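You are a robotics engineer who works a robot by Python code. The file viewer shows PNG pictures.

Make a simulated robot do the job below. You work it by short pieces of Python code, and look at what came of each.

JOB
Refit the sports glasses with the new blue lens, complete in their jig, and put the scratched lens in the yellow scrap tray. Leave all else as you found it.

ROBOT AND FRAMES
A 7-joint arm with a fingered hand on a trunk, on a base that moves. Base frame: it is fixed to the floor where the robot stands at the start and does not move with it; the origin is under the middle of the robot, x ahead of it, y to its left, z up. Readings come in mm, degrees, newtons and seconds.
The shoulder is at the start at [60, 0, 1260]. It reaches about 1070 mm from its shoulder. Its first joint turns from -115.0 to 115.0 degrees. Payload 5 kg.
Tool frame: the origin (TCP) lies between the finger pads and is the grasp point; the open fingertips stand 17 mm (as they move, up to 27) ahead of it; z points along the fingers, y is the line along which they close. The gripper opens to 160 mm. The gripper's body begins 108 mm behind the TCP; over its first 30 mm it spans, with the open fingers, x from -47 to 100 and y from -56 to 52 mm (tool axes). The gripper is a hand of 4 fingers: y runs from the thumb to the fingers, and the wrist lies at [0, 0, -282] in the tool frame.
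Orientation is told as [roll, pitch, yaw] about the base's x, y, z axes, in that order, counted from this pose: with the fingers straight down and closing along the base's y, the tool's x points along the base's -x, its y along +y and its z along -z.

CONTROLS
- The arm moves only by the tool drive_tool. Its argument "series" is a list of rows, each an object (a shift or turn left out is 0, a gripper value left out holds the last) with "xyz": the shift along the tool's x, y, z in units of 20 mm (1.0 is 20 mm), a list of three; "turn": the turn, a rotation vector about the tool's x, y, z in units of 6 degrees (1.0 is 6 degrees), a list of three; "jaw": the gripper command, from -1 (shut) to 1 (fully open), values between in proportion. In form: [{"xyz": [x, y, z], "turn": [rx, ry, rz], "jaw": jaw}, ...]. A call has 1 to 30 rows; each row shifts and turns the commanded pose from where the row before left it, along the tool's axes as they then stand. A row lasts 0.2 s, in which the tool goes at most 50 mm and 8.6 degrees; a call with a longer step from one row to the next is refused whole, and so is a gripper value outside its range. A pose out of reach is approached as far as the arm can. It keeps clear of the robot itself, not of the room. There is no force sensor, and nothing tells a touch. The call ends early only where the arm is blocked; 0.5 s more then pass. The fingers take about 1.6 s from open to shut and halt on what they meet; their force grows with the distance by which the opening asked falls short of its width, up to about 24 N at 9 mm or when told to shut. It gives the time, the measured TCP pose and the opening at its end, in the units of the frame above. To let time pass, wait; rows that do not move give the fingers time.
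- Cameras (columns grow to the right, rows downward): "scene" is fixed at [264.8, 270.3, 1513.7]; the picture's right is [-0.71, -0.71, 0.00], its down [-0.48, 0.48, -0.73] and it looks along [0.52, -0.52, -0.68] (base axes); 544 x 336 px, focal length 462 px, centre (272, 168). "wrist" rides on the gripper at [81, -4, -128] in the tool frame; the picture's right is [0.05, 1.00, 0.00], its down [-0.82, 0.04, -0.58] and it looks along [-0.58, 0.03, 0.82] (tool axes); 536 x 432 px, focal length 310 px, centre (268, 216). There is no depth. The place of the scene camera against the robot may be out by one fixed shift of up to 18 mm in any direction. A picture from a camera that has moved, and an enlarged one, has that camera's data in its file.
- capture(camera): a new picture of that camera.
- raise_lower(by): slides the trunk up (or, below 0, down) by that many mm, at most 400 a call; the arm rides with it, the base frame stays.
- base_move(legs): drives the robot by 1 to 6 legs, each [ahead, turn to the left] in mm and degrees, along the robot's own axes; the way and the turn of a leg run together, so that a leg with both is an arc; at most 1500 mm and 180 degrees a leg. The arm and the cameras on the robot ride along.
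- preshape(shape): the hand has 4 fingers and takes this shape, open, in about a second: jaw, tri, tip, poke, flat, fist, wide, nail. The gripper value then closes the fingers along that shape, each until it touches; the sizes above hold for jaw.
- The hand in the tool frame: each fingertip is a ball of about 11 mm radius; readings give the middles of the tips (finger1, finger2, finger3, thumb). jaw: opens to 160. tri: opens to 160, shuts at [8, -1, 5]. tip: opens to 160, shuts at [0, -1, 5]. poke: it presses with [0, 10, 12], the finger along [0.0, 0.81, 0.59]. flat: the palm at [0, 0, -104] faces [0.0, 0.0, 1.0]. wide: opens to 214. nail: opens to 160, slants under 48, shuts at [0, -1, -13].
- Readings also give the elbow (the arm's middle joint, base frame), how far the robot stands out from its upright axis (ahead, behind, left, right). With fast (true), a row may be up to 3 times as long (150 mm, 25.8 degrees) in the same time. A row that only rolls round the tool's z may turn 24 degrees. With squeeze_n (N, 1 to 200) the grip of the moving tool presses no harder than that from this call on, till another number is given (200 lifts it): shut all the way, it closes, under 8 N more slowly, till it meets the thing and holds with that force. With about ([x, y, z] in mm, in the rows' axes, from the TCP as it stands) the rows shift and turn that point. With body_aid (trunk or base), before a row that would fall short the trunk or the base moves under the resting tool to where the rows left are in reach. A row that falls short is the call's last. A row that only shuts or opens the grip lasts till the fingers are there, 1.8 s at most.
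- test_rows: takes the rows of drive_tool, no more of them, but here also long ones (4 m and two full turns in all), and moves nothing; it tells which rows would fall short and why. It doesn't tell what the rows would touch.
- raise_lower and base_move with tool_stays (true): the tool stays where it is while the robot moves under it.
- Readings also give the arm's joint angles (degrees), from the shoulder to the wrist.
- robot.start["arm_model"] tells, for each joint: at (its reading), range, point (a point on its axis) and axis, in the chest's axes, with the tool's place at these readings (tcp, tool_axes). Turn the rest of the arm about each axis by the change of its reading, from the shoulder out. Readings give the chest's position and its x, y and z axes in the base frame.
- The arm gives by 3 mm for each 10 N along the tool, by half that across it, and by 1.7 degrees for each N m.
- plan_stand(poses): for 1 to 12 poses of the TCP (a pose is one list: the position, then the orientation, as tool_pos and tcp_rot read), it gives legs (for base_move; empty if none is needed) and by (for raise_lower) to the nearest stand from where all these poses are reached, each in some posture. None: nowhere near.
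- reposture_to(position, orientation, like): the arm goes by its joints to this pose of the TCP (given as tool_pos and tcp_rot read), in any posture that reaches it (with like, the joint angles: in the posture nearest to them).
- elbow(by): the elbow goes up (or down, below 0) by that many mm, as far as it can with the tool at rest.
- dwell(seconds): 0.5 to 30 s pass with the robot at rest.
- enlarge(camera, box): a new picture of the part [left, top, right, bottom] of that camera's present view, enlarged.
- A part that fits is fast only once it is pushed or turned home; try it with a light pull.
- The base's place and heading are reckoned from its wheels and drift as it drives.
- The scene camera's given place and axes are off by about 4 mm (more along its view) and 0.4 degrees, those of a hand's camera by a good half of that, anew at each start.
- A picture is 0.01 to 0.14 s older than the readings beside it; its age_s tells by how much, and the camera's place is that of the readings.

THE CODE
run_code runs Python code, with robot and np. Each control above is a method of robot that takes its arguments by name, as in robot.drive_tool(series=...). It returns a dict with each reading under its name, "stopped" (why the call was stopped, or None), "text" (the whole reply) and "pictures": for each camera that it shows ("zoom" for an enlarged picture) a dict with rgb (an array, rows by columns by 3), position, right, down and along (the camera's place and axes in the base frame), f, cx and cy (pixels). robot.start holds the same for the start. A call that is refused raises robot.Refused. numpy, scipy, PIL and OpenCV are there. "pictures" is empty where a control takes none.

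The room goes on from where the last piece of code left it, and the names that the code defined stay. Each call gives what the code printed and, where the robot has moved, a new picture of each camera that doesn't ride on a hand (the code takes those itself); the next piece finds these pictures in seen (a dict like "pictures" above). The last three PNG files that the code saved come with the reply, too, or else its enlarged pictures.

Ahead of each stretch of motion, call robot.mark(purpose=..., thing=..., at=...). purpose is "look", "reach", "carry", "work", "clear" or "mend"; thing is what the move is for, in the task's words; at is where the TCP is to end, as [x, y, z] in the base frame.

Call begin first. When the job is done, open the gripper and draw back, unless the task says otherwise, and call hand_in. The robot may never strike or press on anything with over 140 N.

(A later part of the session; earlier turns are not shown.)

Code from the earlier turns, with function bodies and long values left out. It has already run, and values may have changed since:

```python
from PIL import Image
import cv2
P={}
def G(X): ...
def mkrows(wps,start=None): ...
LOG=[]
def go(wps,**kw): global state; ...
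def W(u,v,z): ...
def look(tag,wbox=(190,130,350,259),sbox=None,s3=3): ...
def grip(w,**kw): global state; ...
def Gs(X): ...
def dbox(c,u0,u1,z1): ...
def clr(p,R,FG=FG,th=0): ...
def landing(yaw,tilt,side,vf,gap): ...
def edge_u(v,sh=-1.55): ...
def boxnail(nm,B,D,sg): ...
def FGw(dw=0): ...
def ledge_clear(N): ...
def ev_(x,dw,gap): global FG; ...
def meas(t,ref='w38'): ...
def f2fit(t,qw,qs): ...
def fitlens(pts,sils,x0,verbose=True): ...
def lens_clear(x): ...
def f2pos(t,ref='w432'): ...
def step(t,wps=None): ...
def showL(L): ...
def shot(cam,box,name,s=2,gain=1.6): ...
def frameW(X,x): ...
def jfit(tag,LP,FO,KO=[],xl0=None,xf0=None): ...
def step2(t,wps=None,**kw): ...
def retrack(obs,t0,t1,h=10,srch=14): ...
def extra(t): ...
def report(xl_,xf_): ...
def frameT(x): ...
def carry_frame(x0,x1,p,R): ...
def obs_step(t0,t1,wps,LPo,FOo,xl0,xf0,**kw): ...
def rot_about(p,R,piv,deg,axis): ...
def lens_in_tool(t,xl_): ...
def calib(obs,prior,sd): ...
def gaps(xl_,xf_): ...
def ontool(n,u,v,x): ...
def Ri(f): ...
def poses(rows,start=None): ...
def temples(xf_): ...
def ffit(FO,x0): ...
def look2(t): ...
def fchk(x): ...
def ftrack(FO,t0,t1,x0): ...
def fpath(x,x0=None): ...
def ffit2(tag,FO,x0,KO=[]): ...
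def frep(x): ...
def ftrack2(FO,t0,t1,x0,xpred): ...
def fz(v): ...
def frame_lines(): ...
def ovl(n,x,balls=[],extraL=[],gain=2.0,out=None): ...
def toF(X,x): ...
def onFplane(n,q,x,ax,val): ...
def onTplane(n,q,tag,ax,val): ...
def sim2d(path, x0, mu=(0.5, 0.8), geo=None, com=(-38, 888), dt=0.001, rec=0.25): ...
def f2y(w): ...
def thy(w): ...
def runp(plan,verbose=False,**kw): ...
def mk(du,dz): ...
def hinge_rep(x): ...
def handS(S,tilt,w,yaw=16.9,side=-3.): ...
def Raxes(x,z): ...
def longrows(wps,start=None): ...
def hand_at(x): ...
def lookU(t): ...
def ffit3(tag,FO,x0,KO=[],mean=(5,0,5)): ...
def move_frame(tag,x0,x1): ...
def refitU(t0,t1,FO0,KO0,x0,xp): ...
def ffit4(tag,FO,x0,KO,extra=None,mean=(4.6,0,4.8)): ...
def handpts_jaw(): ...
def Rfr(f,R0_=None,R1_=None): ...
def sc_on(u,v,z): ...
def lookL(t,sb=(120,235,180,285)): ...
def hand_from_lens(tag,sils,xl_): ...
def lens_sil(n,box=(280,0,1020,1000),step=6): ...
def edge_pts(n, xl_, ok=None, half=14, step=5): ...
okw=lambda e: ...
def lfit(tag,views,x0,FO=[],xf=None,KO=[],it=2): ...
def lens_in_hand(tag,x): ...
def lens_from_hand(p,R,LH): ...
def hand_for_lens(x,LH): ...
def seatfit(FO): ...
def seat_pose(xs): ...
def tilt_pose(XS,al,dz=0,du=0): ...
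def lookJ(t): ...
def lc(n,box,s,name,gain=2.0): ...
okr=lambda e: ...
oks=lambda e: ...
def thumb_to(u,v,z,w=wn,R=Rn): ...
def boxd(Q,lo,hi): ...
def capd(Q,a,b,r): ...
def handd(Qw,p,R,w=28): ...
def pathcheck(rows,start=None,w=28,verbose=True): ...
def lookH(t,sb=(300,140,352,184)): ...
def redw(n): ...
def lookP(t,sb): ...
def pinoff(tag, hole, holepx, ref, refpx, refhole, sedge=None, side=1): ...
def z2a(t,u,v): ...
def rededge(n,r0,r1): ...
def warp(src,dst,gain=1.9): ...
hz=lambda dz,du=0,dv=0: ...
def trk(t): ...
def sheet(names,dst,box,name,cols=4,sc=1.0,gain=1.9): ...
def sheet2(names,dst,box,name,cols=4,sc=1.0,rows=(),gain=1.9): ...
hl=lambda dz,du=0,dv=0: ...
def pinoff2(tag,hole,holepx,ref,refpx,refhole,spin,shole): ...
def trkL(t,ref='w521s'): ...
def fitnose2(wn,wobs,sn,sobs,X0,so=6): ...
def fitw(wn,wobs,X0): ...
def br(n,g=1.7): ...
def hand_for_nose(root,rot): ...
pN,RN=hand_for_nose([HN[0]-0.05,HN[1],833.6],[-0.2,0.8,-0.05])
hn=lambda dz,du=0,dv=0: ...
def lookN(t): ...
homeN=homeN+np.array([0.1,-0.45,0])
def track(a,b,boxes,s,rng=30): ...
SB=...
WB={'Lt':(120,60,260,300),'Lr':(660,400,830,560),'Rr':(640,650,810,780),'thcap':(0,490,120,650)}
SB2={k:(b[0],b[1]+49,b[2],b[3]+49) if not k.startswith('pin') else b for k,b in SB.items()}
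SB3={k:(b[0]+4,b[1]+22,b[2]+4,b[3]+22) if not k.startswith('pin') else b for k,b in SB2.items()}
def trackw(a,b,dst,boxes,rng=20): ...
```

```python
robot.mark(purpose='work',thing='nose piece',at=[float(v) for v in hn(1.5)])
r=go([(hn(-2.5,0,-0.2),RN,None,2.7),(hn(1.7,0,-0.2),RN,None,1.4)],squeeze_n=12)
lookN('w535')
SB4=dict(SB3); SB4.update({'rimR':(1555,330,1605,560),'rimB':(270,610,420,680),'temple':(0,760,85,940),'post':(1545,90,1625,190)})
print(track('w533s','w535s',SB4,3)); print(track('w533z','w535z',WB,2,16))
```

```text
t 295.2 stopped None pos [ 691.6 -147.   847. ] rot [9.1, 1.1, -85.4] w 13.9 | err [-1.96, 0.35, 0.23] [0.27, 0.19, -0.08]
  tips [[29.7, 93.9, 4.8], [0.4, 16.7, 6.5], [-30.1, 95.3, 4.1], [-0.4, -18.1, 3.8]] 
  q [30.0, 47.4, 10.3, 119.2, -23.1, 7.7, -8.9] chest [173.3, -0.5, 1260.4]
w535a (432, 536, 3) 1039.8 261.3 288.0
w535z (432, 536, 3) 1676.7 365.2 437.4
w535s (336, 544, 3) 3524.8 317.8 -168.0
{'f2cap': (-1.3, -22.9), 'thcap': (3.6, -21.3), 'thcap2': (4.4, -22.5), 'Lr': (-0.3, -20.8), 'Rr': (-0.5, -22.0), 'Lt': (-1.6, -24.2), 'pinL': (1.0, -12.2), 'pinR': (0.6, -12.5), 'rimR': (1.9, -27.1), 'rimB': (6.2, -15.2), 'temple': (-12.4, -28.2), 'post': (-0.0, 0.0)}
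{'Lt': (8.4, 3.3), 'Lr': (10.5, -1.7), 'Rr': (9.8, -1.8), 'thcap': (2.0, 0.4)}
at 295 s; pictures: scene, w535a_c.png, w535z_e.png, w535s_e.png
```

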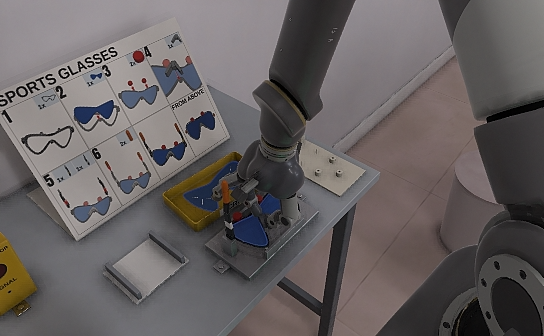

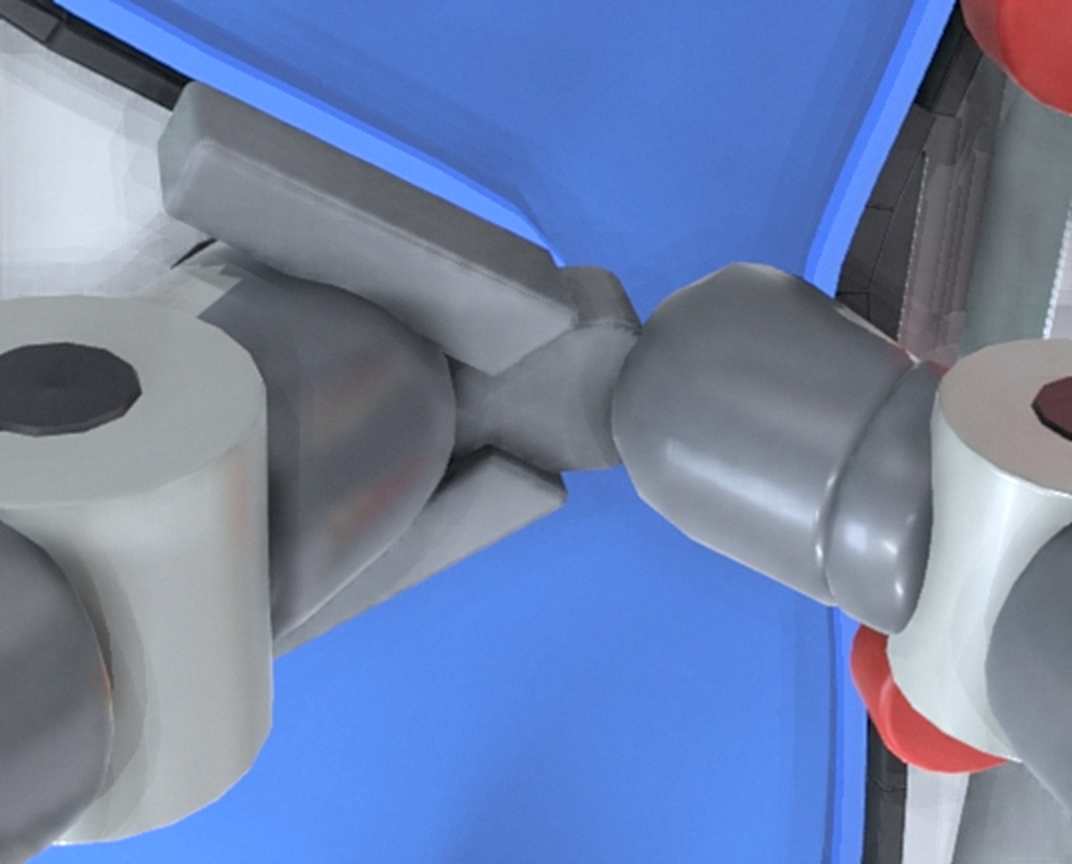

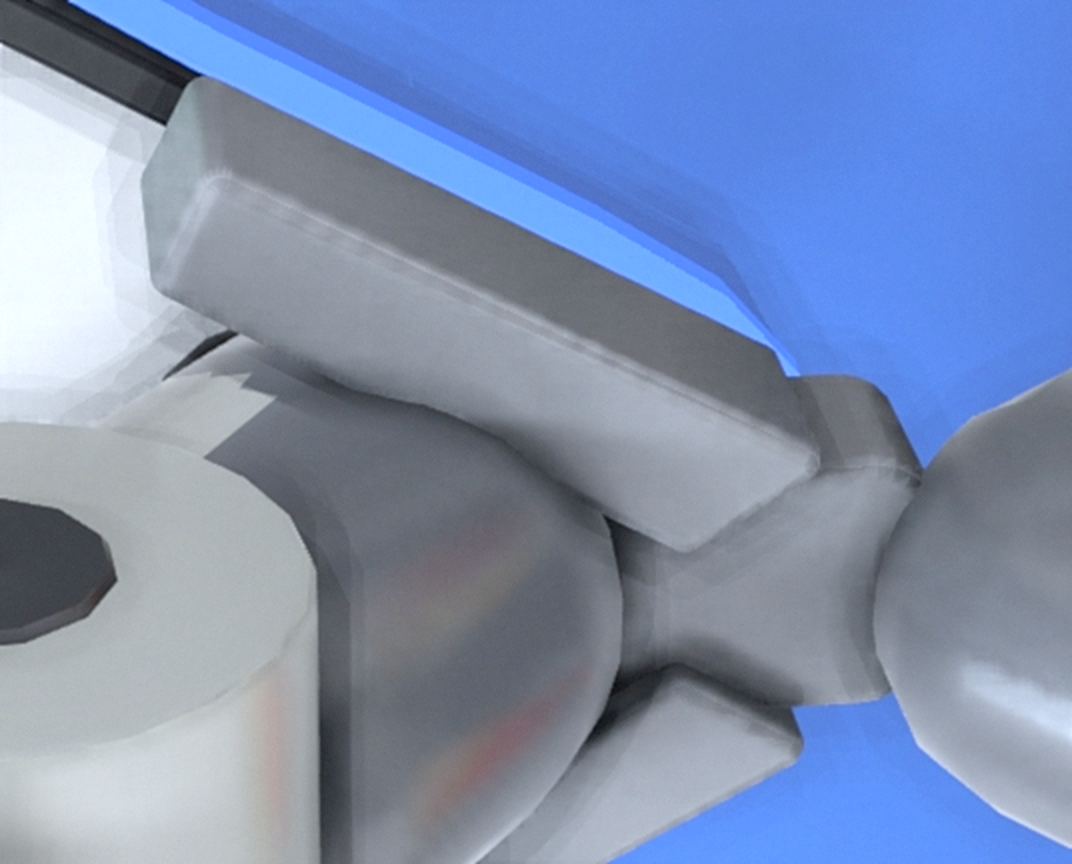

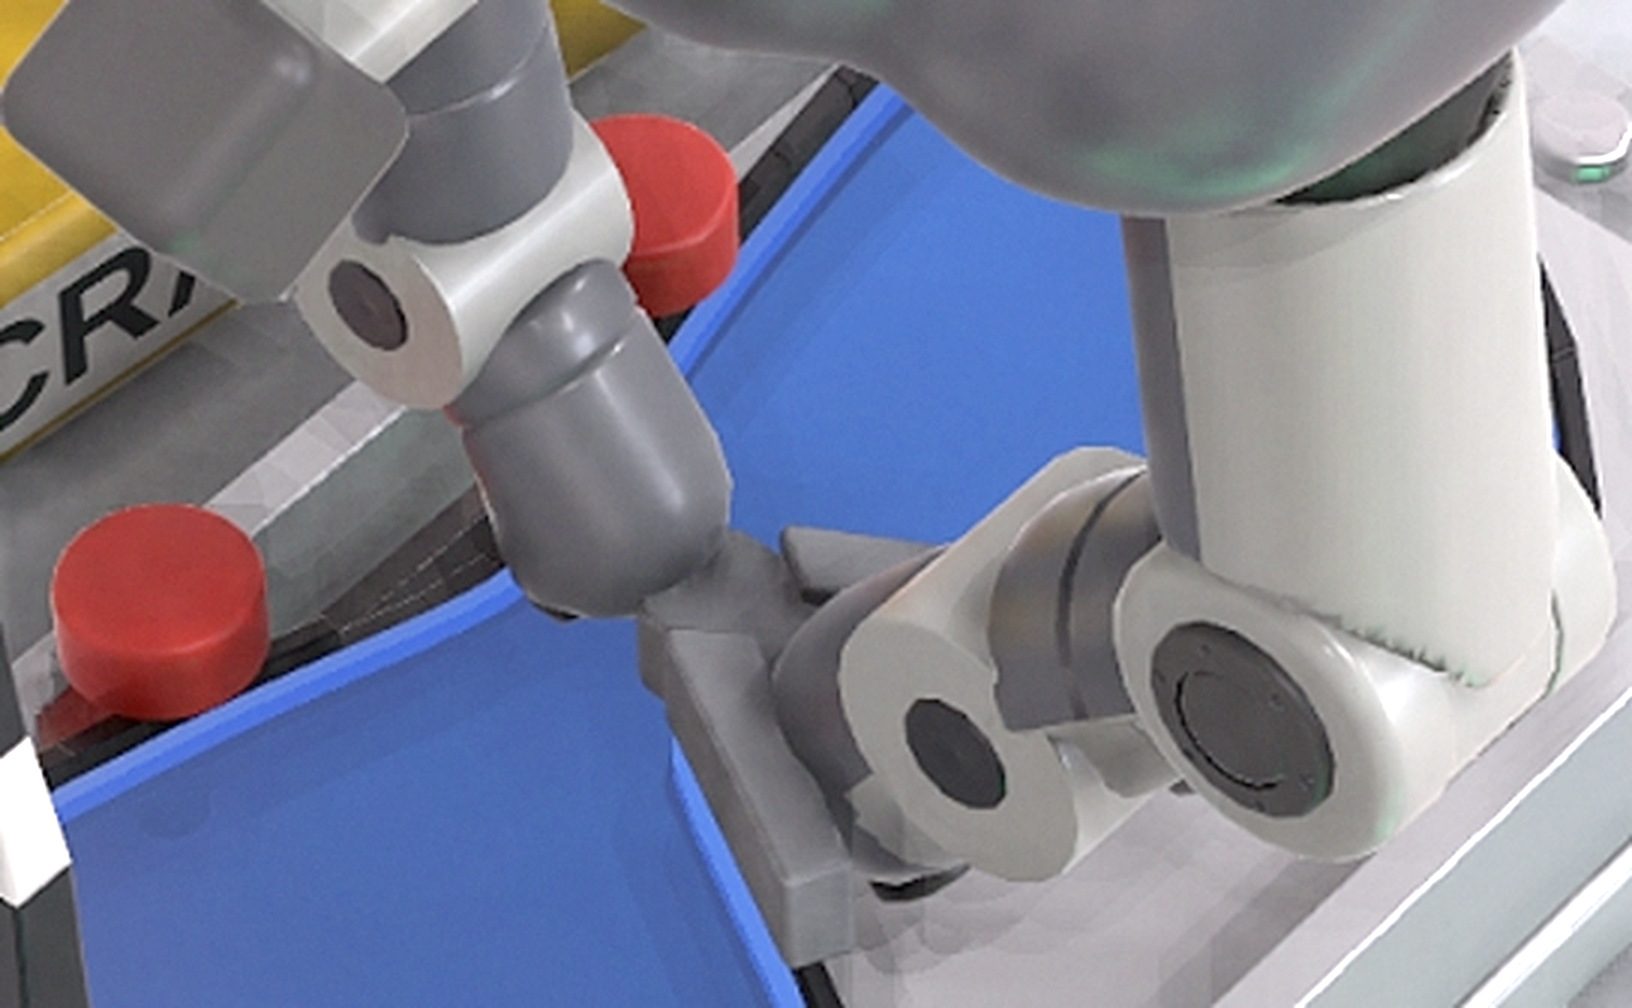

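```python
robot.mark(purpose='work',thing='nose piece',at=[float(v) for v in hn(-1.8)])
r=go([(hn(-1.9,0,-0.2),RN,None,1.3)])
lookN('w536'); print(track('w533s','w536s',SB4,3))
```

```text
t 296.1 stopped None pos [ 692.5 -146.7  843.2] rot [9.2, 1.1, -85.4] w 14.0 | err [-1.06, 0.65, 0.03] [0.27, 0.09, -0.08]
  tips [[29.7, 93.9, 4.8], [0.4, 16.7, 6.5], [-30.1, 95.3, 4.1], [-0.4, -18.1, 3.8]] 
  q [29.8, 47.9, 10.1, 119.0, -23.0, 7.3, -8.8] chest [173.1, -0.4, 1260.5]
w536a (432, 536, 3) 1039.8 261.3 288.0
w536z (432, 536, 3) 1676.7 365.2 437.4
w536s (336, 544, 3) 3524.8 317.8 -168.0
{'f2cap': (-0.2, 0.8), 'thcap': (3.6, 2.5), 'thcap2': (3.7, 2.6), 'Lr': (1.7, -0.5), 'Rr': (0.4, -0.9), 'Lt': (-0.4, -0.3), 'pinL': (1.1, -1.3), 'pinR': (0.5, -1.0), 'rimR': (0.4, -2.1), 'rimB': (-0.3, -1.1), 'temple': (0.8, -1.5), 'post': (0.0, -0.1)}
at 296 s; pictures: scene, w536a_c.png, w536z_e.png, w536s_e.png
```

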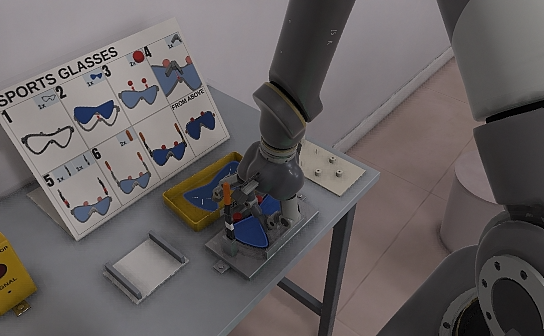

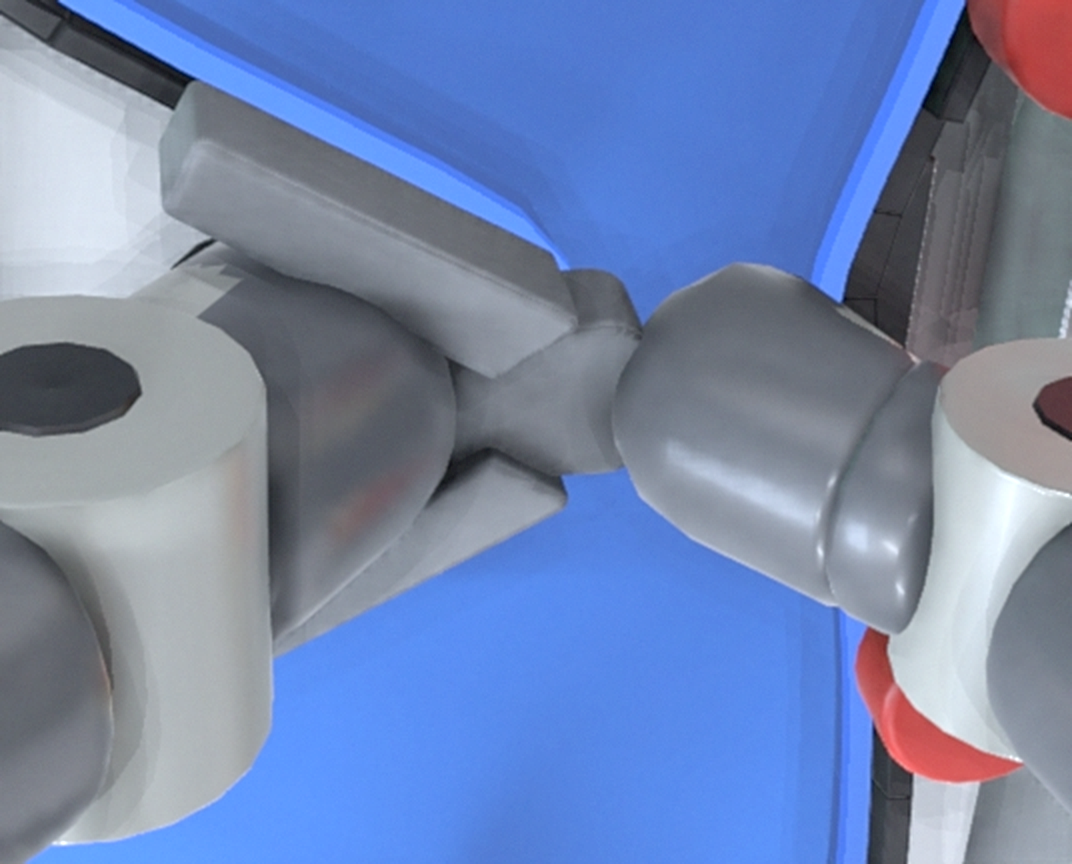

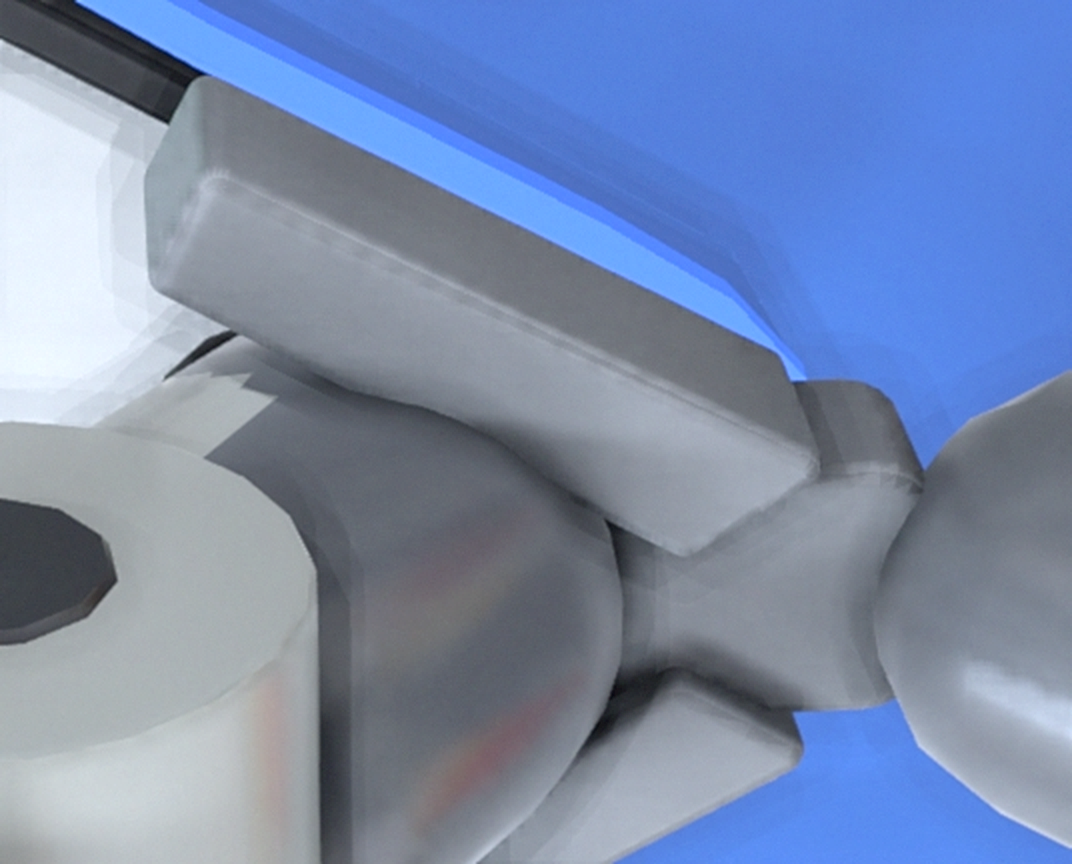

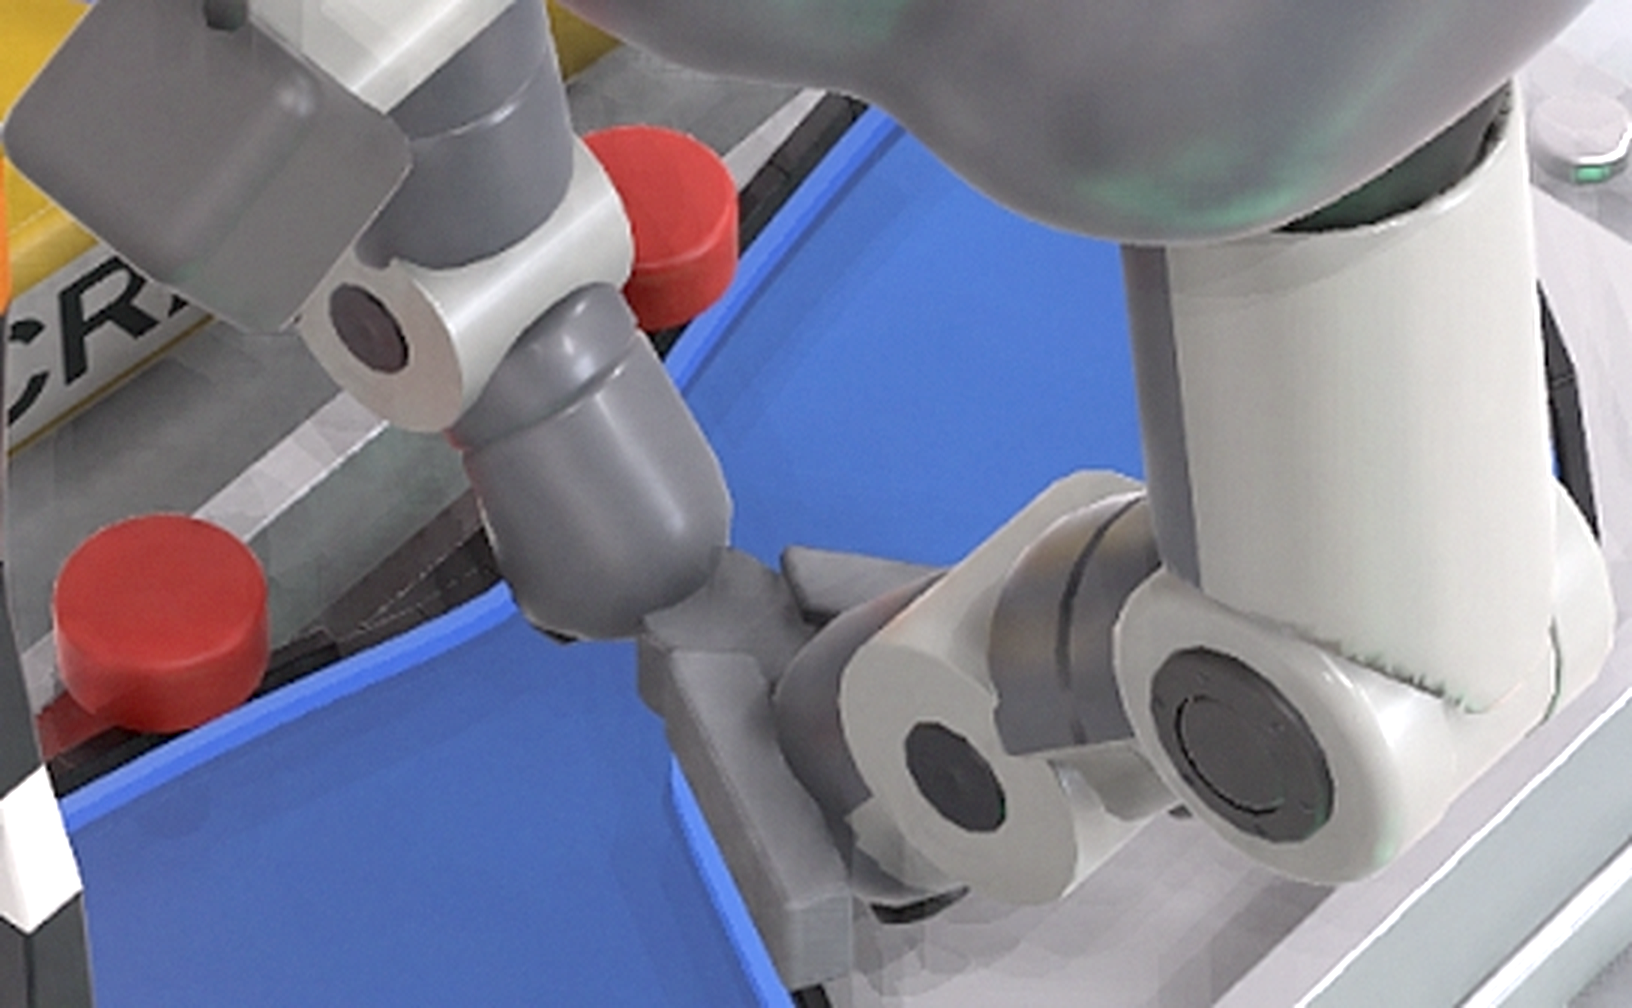

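```python
top=W(homeN[0]-2,0,1050)
rows,_=mkrows([(hn(25),RN,None,9),(top,RN,None,30)]); pathcheck(rows,None,27)
robot.mark(purpose='clear',thing='nose piece',at=[float(v) for v in top])
grip(27)
r=go([(hn(4),RN,None,3),(hn(25),RN,None,7)])
lookN('w537'); print(track('w533s','w537s',{k:v for k,v in SB4.items() if k in ('pinL','pinR','rimR','rimB','temple','post','Lt','Lr')},3))
```

```text
9 rows; clearance to temples {'body': (24.3, 0), 'wrist': (35.9, 0), 'cam': (12.8, 0), 'thumb': (65.9, 0), 'f2': (58.9, 0), 'spare': (29.7, 0)}
t 297.5 stopped None pos [ 692.4 -147.1  840.5] rot [9.2, 1.1, -85.4] w 28.5 | err [-1.16, 0.25, -2.67] [0.27, 0.09, -0.08]
  tips [[30.2, 123.3, -13.6], [-0.3, 23.6, 6.3], [-29.9, 123.2, -14.6], [0.1, -25.7, 3.9]] 
  q [29.8, 48.0, 10.0, 119.0, -23.0, 7.2, -8.8] chest [173.4, -0.5, 1260.4]
t 299.0 stopped None pos [ 692.7 -147.3  869.2] rot [9.2, 1.1, -85.4] w 28.4 | err [-0.84, -0.15, -0.87] [0.27, 0.09, -0.08]
  tips [[30.4, 123.5, -14.4], [-0.3, 23.6, 6.3], [-29.4, 125.1, -15.5], [0.1, -25.7, 3.9]] 
  q [31.4, 44.2, 11.9, 120.4, -23.3, 10.2, -10.0] chest [173.5, -0.5, 1260.4]
w537a (432, 536, 3) 1039.8 261.3 288.0
w537z (432, 536, 3) 1676.7 365.2 437.4
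w537s (336, 544, 3) 3524.8 317.8 -168.0
{'Lr': (0.2, -1.4), 'Lt': (-26.6, 85.8), 'pinL': (0.8, -0.8), 'pinR': (1.4, -1.6), 'rimR': (-58.6, 0.2), 'rimB': (-1.8, -0.4), 'temple': (0.4, -1.9), 'post': (1.8, -1.0)}
at 299 s; pictures: scene, w537a_c.png, w537z_e.png, w537s_e.png
```

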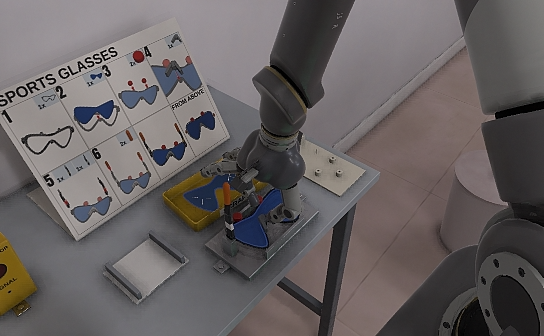

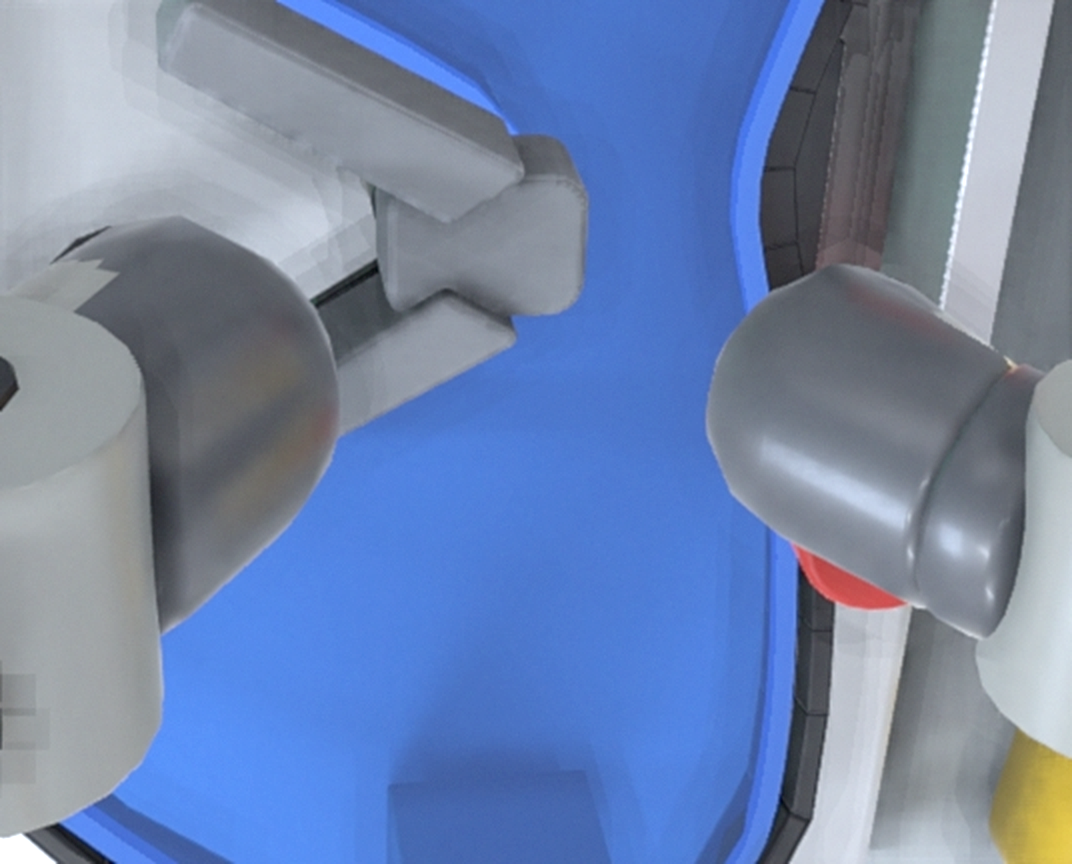

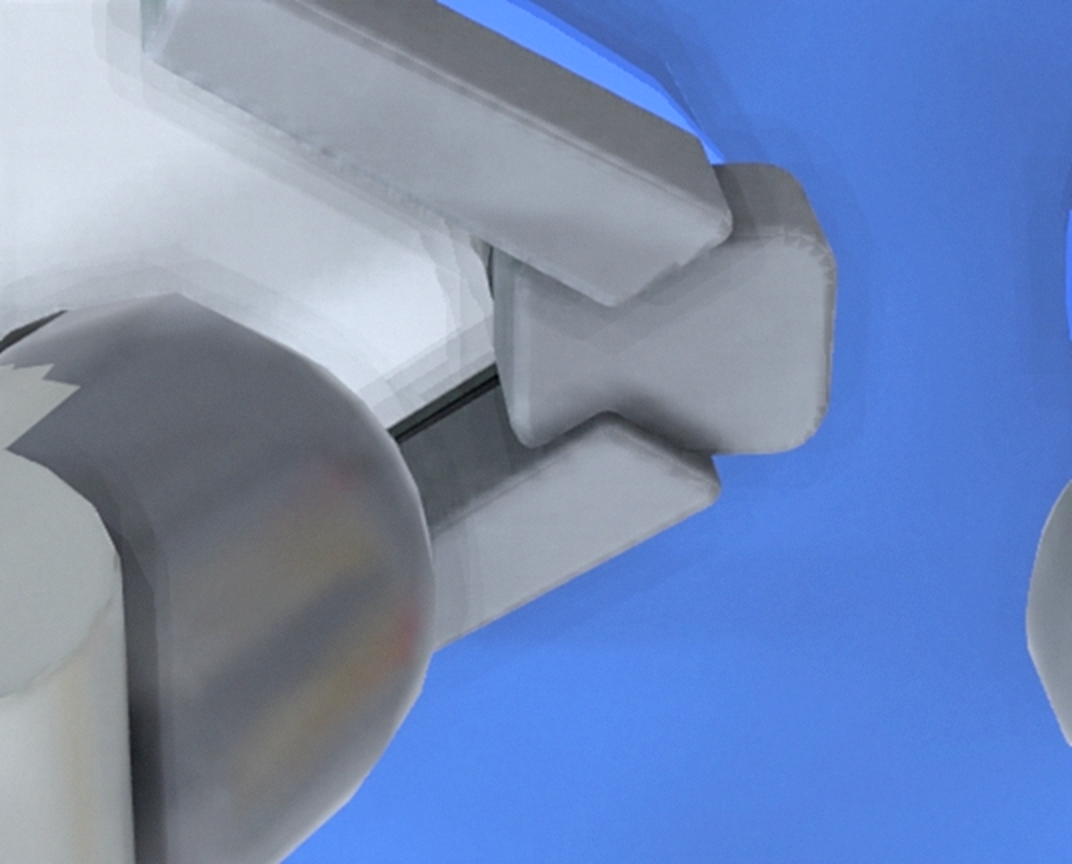

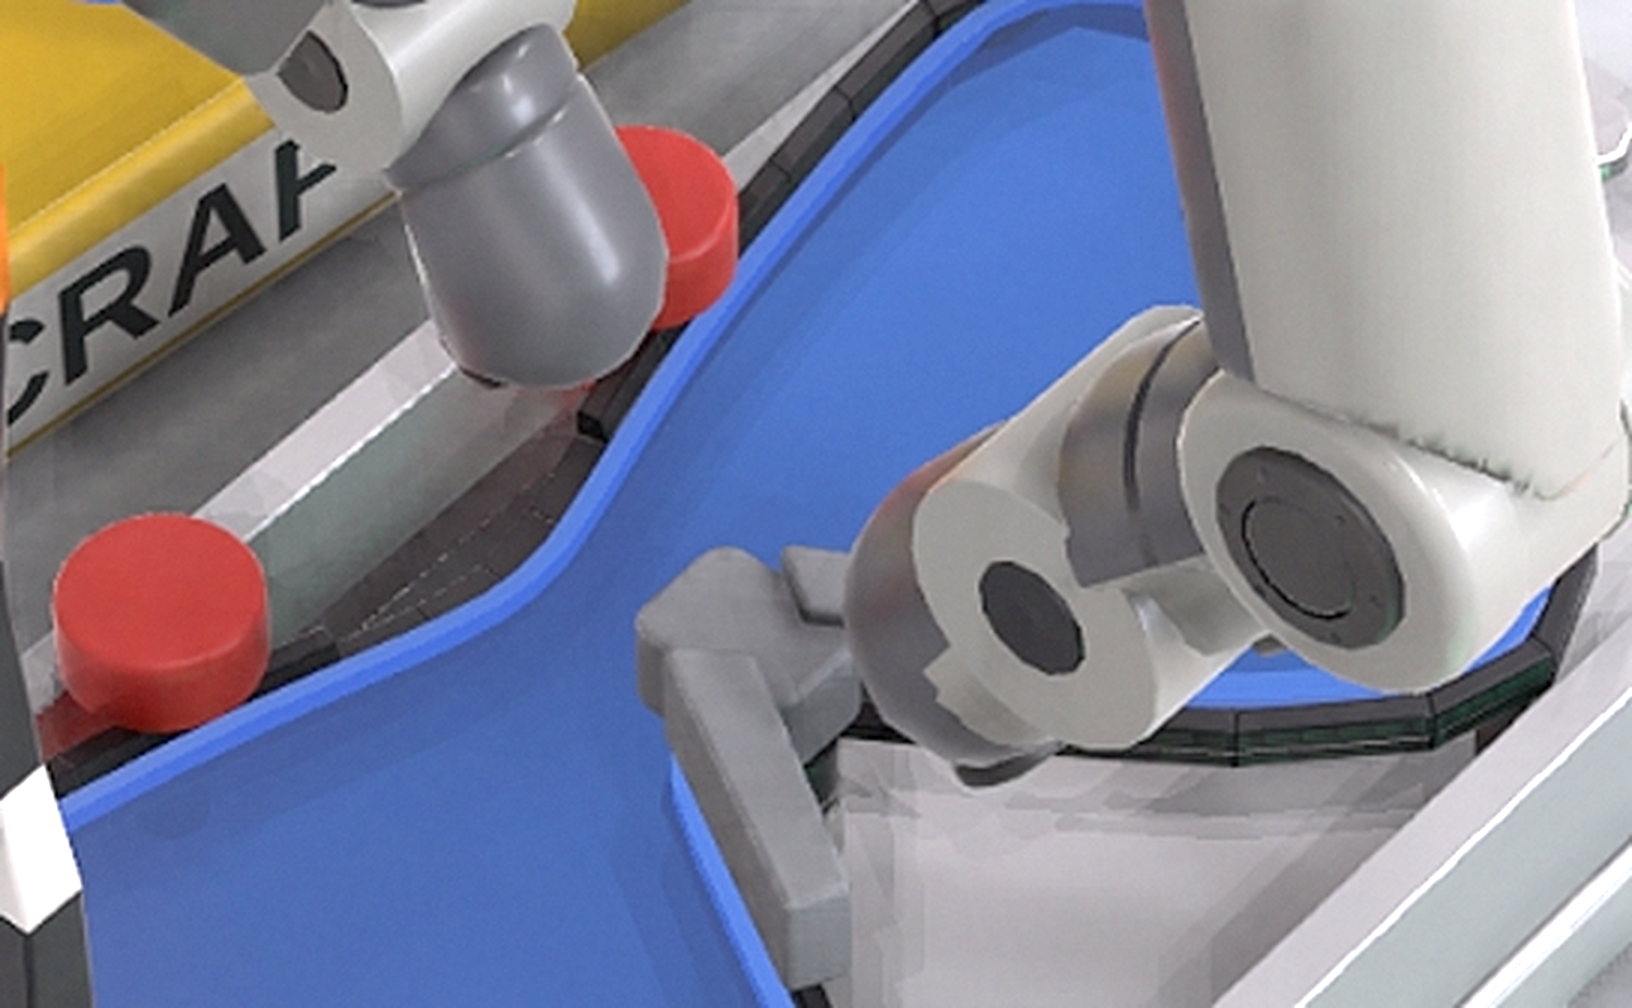

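```python
print(robot.start['tool_pos'],robot.start['tcp_rot'])
wps=[(W(-43,0,910),RN,None,20),(W(-48,0,1020),RN,70,37),(W(-62,-3,1060),RN,115,40),(W(-95,-15,1085),RN,160,30)]
rows,_=mkrows(wps); pathcheck(rows,None,28); pathcheck(rows,None,70)
t=robot.test_rows(series=rows); print(t['text'])
if 'fall short' not in t['text'] or 'no row' in t['text'].lower() or 'none' in t['text'].lower():
    print('ok')
```

```text
[417.1, -310.5, 969.2] [0.0, 0.0, 0.0]
10 rows; clearance to temples {'body': (25.2, 0), 'wrist': (47.6, 0), 'cam': (16.8, 0), 'thumb': (66.6, 0), 'f2': (59.2, 0), 'spare': (29.9, 0)}
10 rows; clearance to temples {'body': (25.2, 0), 'wrist': (47.6, 0), 'cam': (16.8, 0), 'thumb': (76.5, 0), 'f2': (59.2, 0), 'spare': (29.9, 0)}
every row is in reach
fingertips at the last pose, as now bent (base frame): [[757.0, -127.0, 1119.0], [664.0, -164.0, 1082.0], [763.0, -187.0, 1118.0], [615.0, -168.0, 1076.0]]
ok
at 299 s; pictures: scene
```

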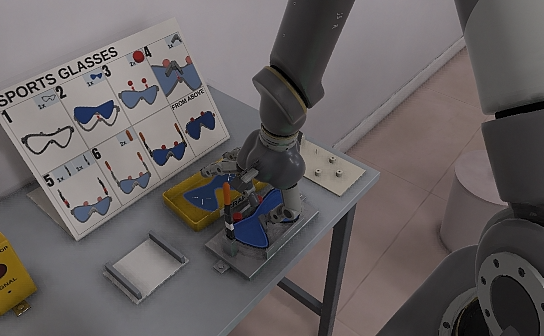

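```python
robot.mark(purpose='clear',thing='sports glasses',at=[float(v) for v in wps[-1][0]])
r=go(wps)
shot('scene',(150,125,380,295),'fin1',3,gain=1.5)
shot('scene',(205,160,325,275),'fin2',3,gain=1.7)
look('w540')
```

```text
t 301.5 stopped None pos [ 640.5 -165.5 1084.1] rot [9.2, 1.0, -85.4] w 124.0 | err [0.1, 0.65, -0.9] [0.17, 0.08, -0.08]
  tips [[30.4, 123.5, -14.4], [-1.0, 77.6, 6.9], [-29.4, 125.1, -15.5], [0.4, -78.9, 4.9]] 
  q [54.1, 12.6, 30.6, 127.9, -11.8, 39.0, -37.6] chest [173.5, -0.5, 1260.4]
fin1 (336, 544, 3) 912.3 285.8 85.0
fin2 (336, 544, 3) 1348.6 292.5 23.4
w540a (432, 536, 3) 1039.8 261.3 288.0
at 302 s; pictures: scene, fin2_e.png, w540.png, w540a.png
```

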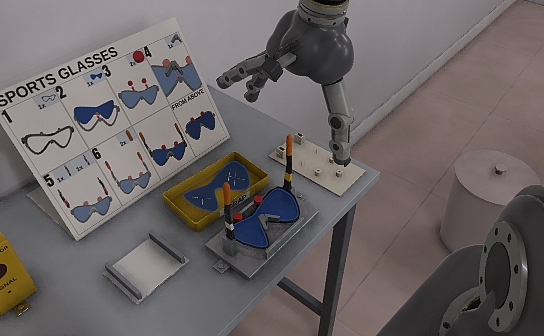

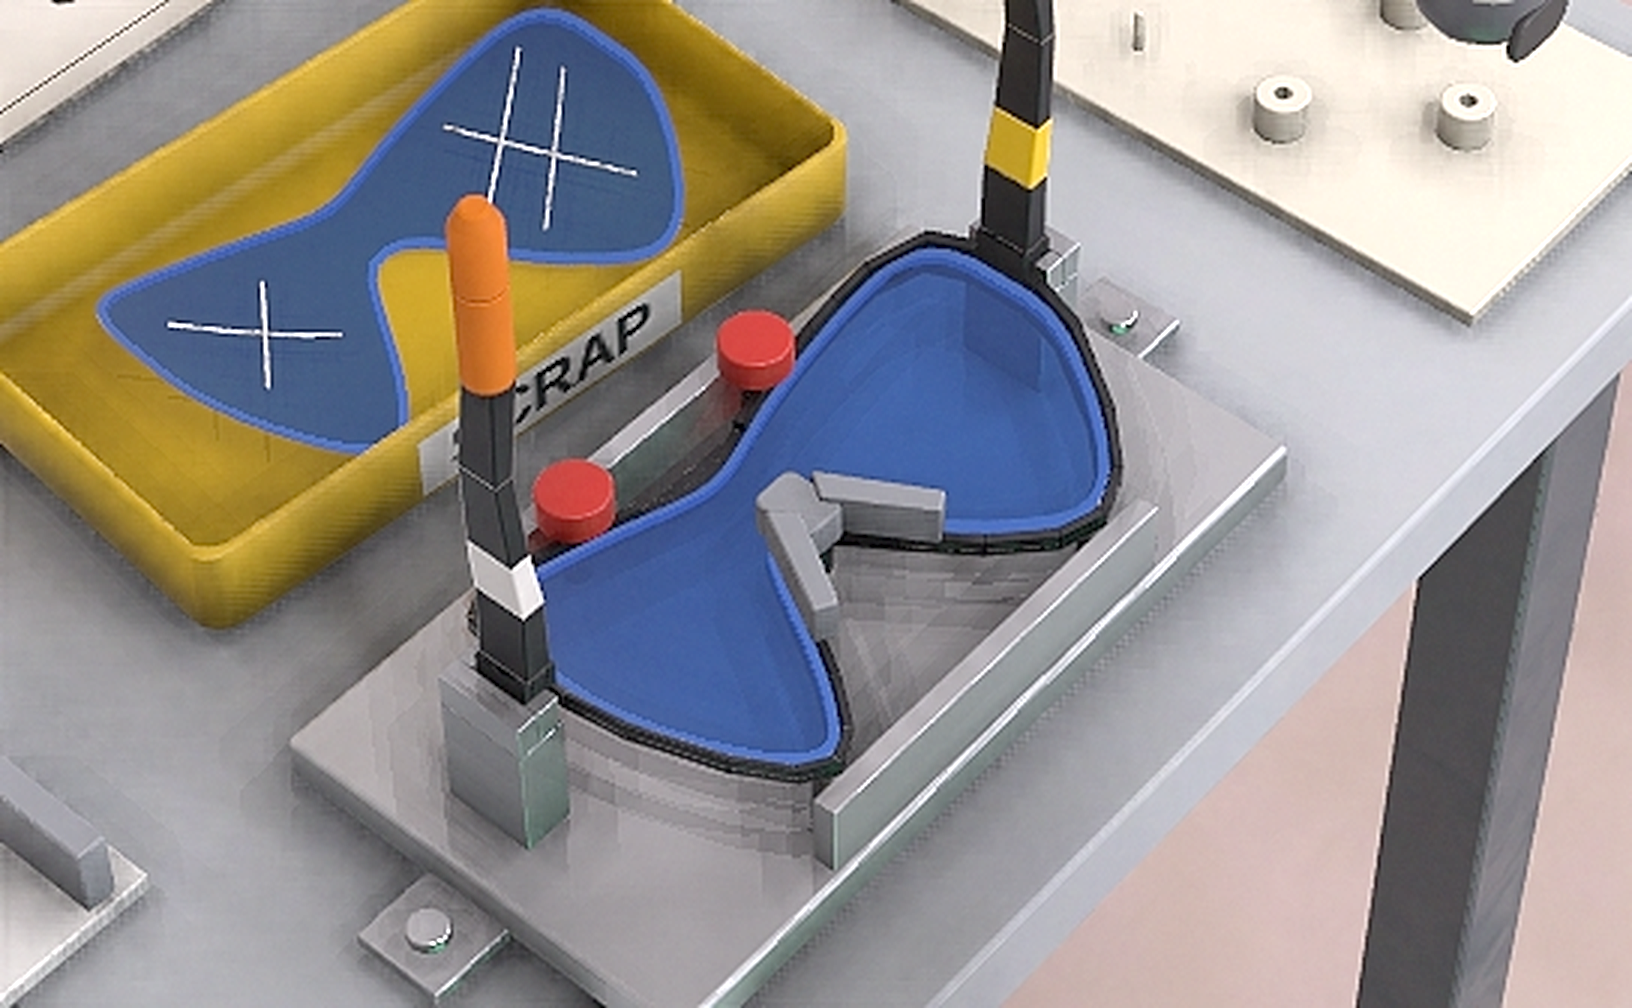

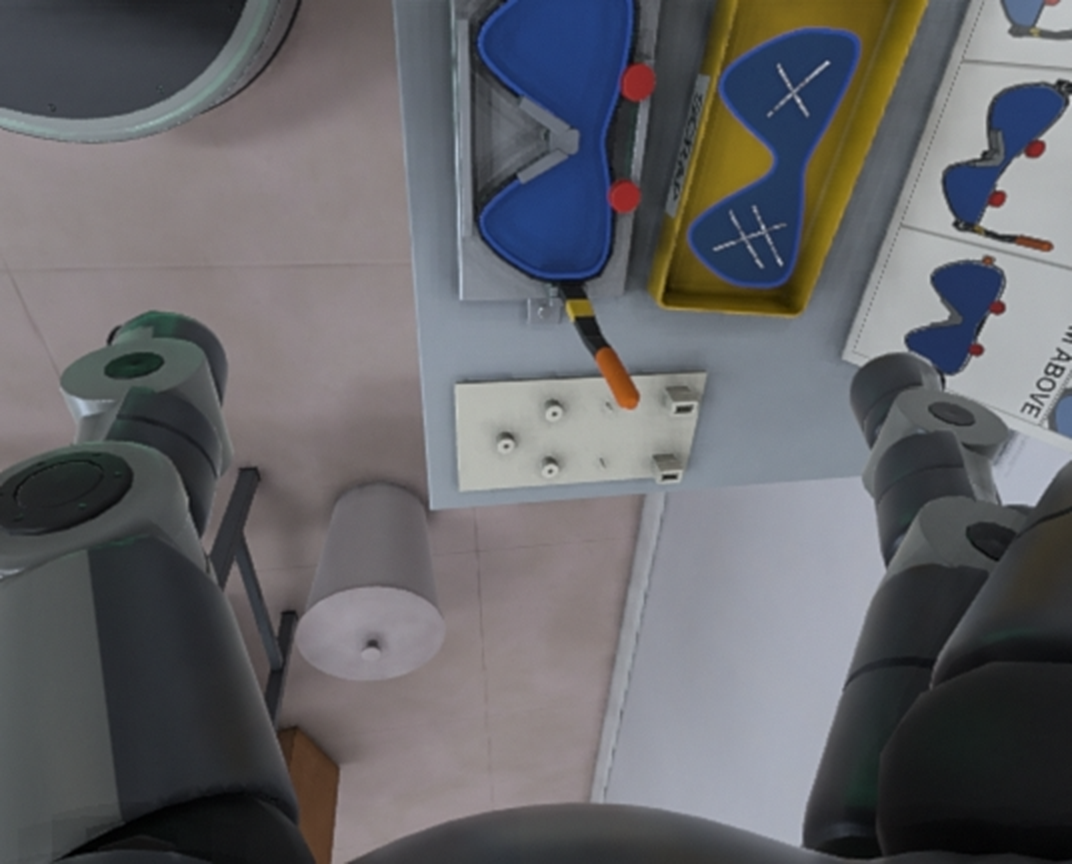

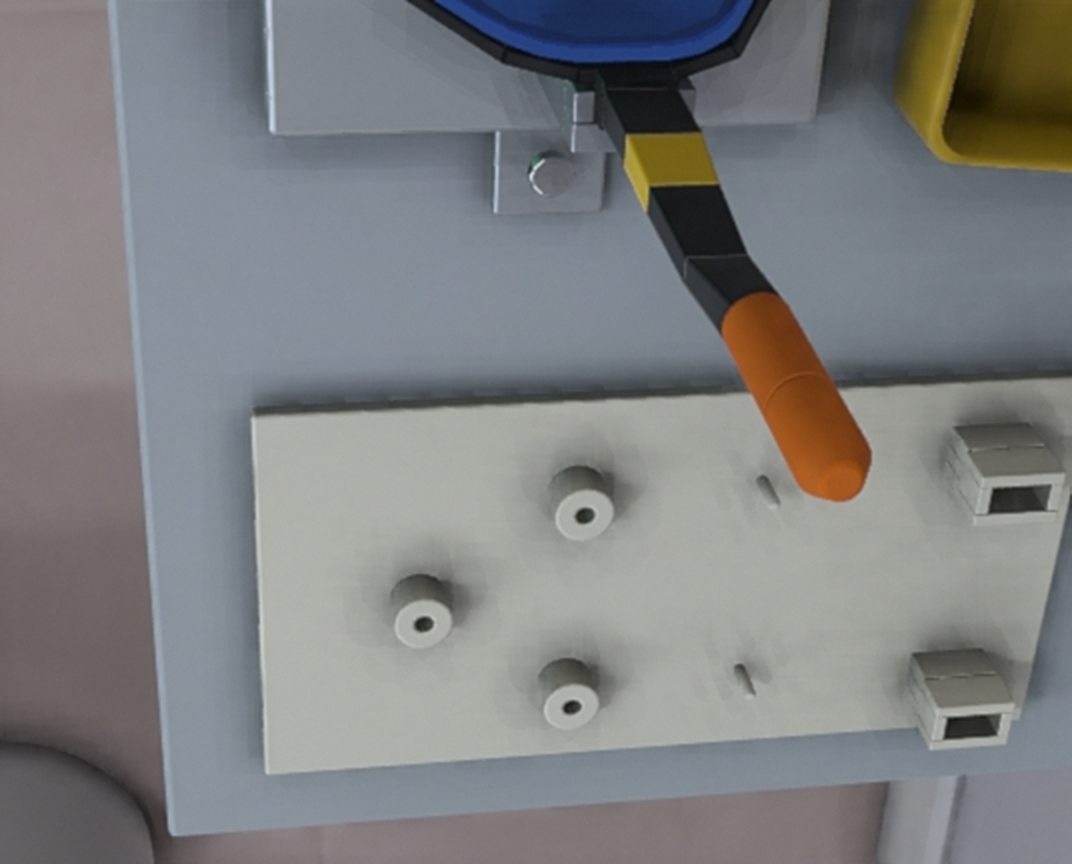

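```python
a=robot.start['pictures']['scene']['rgb']; b=robot.capture(camera='scene')['pictures']['scene']['rgb']
up=lambda x: np.array(Image.fromarray(np.clip((x/255*1.5)**0.8*255,0,255).astype(np.uint8)).crop((0,0,400,336)).resize((1000,840),Image.BICUBIC))
Image.fromarray(np.hstack([up(a),up(b)])).save('cmpAll.png')
shot('scene',(222,175,322,255),'fin3',3,gain=1.9)
shot('scene',(215,128,305,215),'fin4',3,gain=1.9)
for n in ('j1','j2','sa','s1'): print(n,P[n]['f'],P[n]['cx'],P[n]['cy'])
sheet2(['j1','fin3'],'fin3',(0,0,1632,1008),'cmpJ',cols=2,sc=0.6)
Image.open('cmpAll.png').copy().save('cmpAll.png')
```

```text
fin3 (336, 544, 3) 1938.6 272.0 -29.4
fin4 (336, 544, 3) 1782.6 318.3 154.5
j1 1938.6 311.9 -50.4
j2 2067.9 68.2 192.6
sa 969.3 286.7 79.8
s1 2769.5 344.0 -102.0
at 302 s; pictures: fin4_e.png, cmpJ.png, cmpAll.png
```

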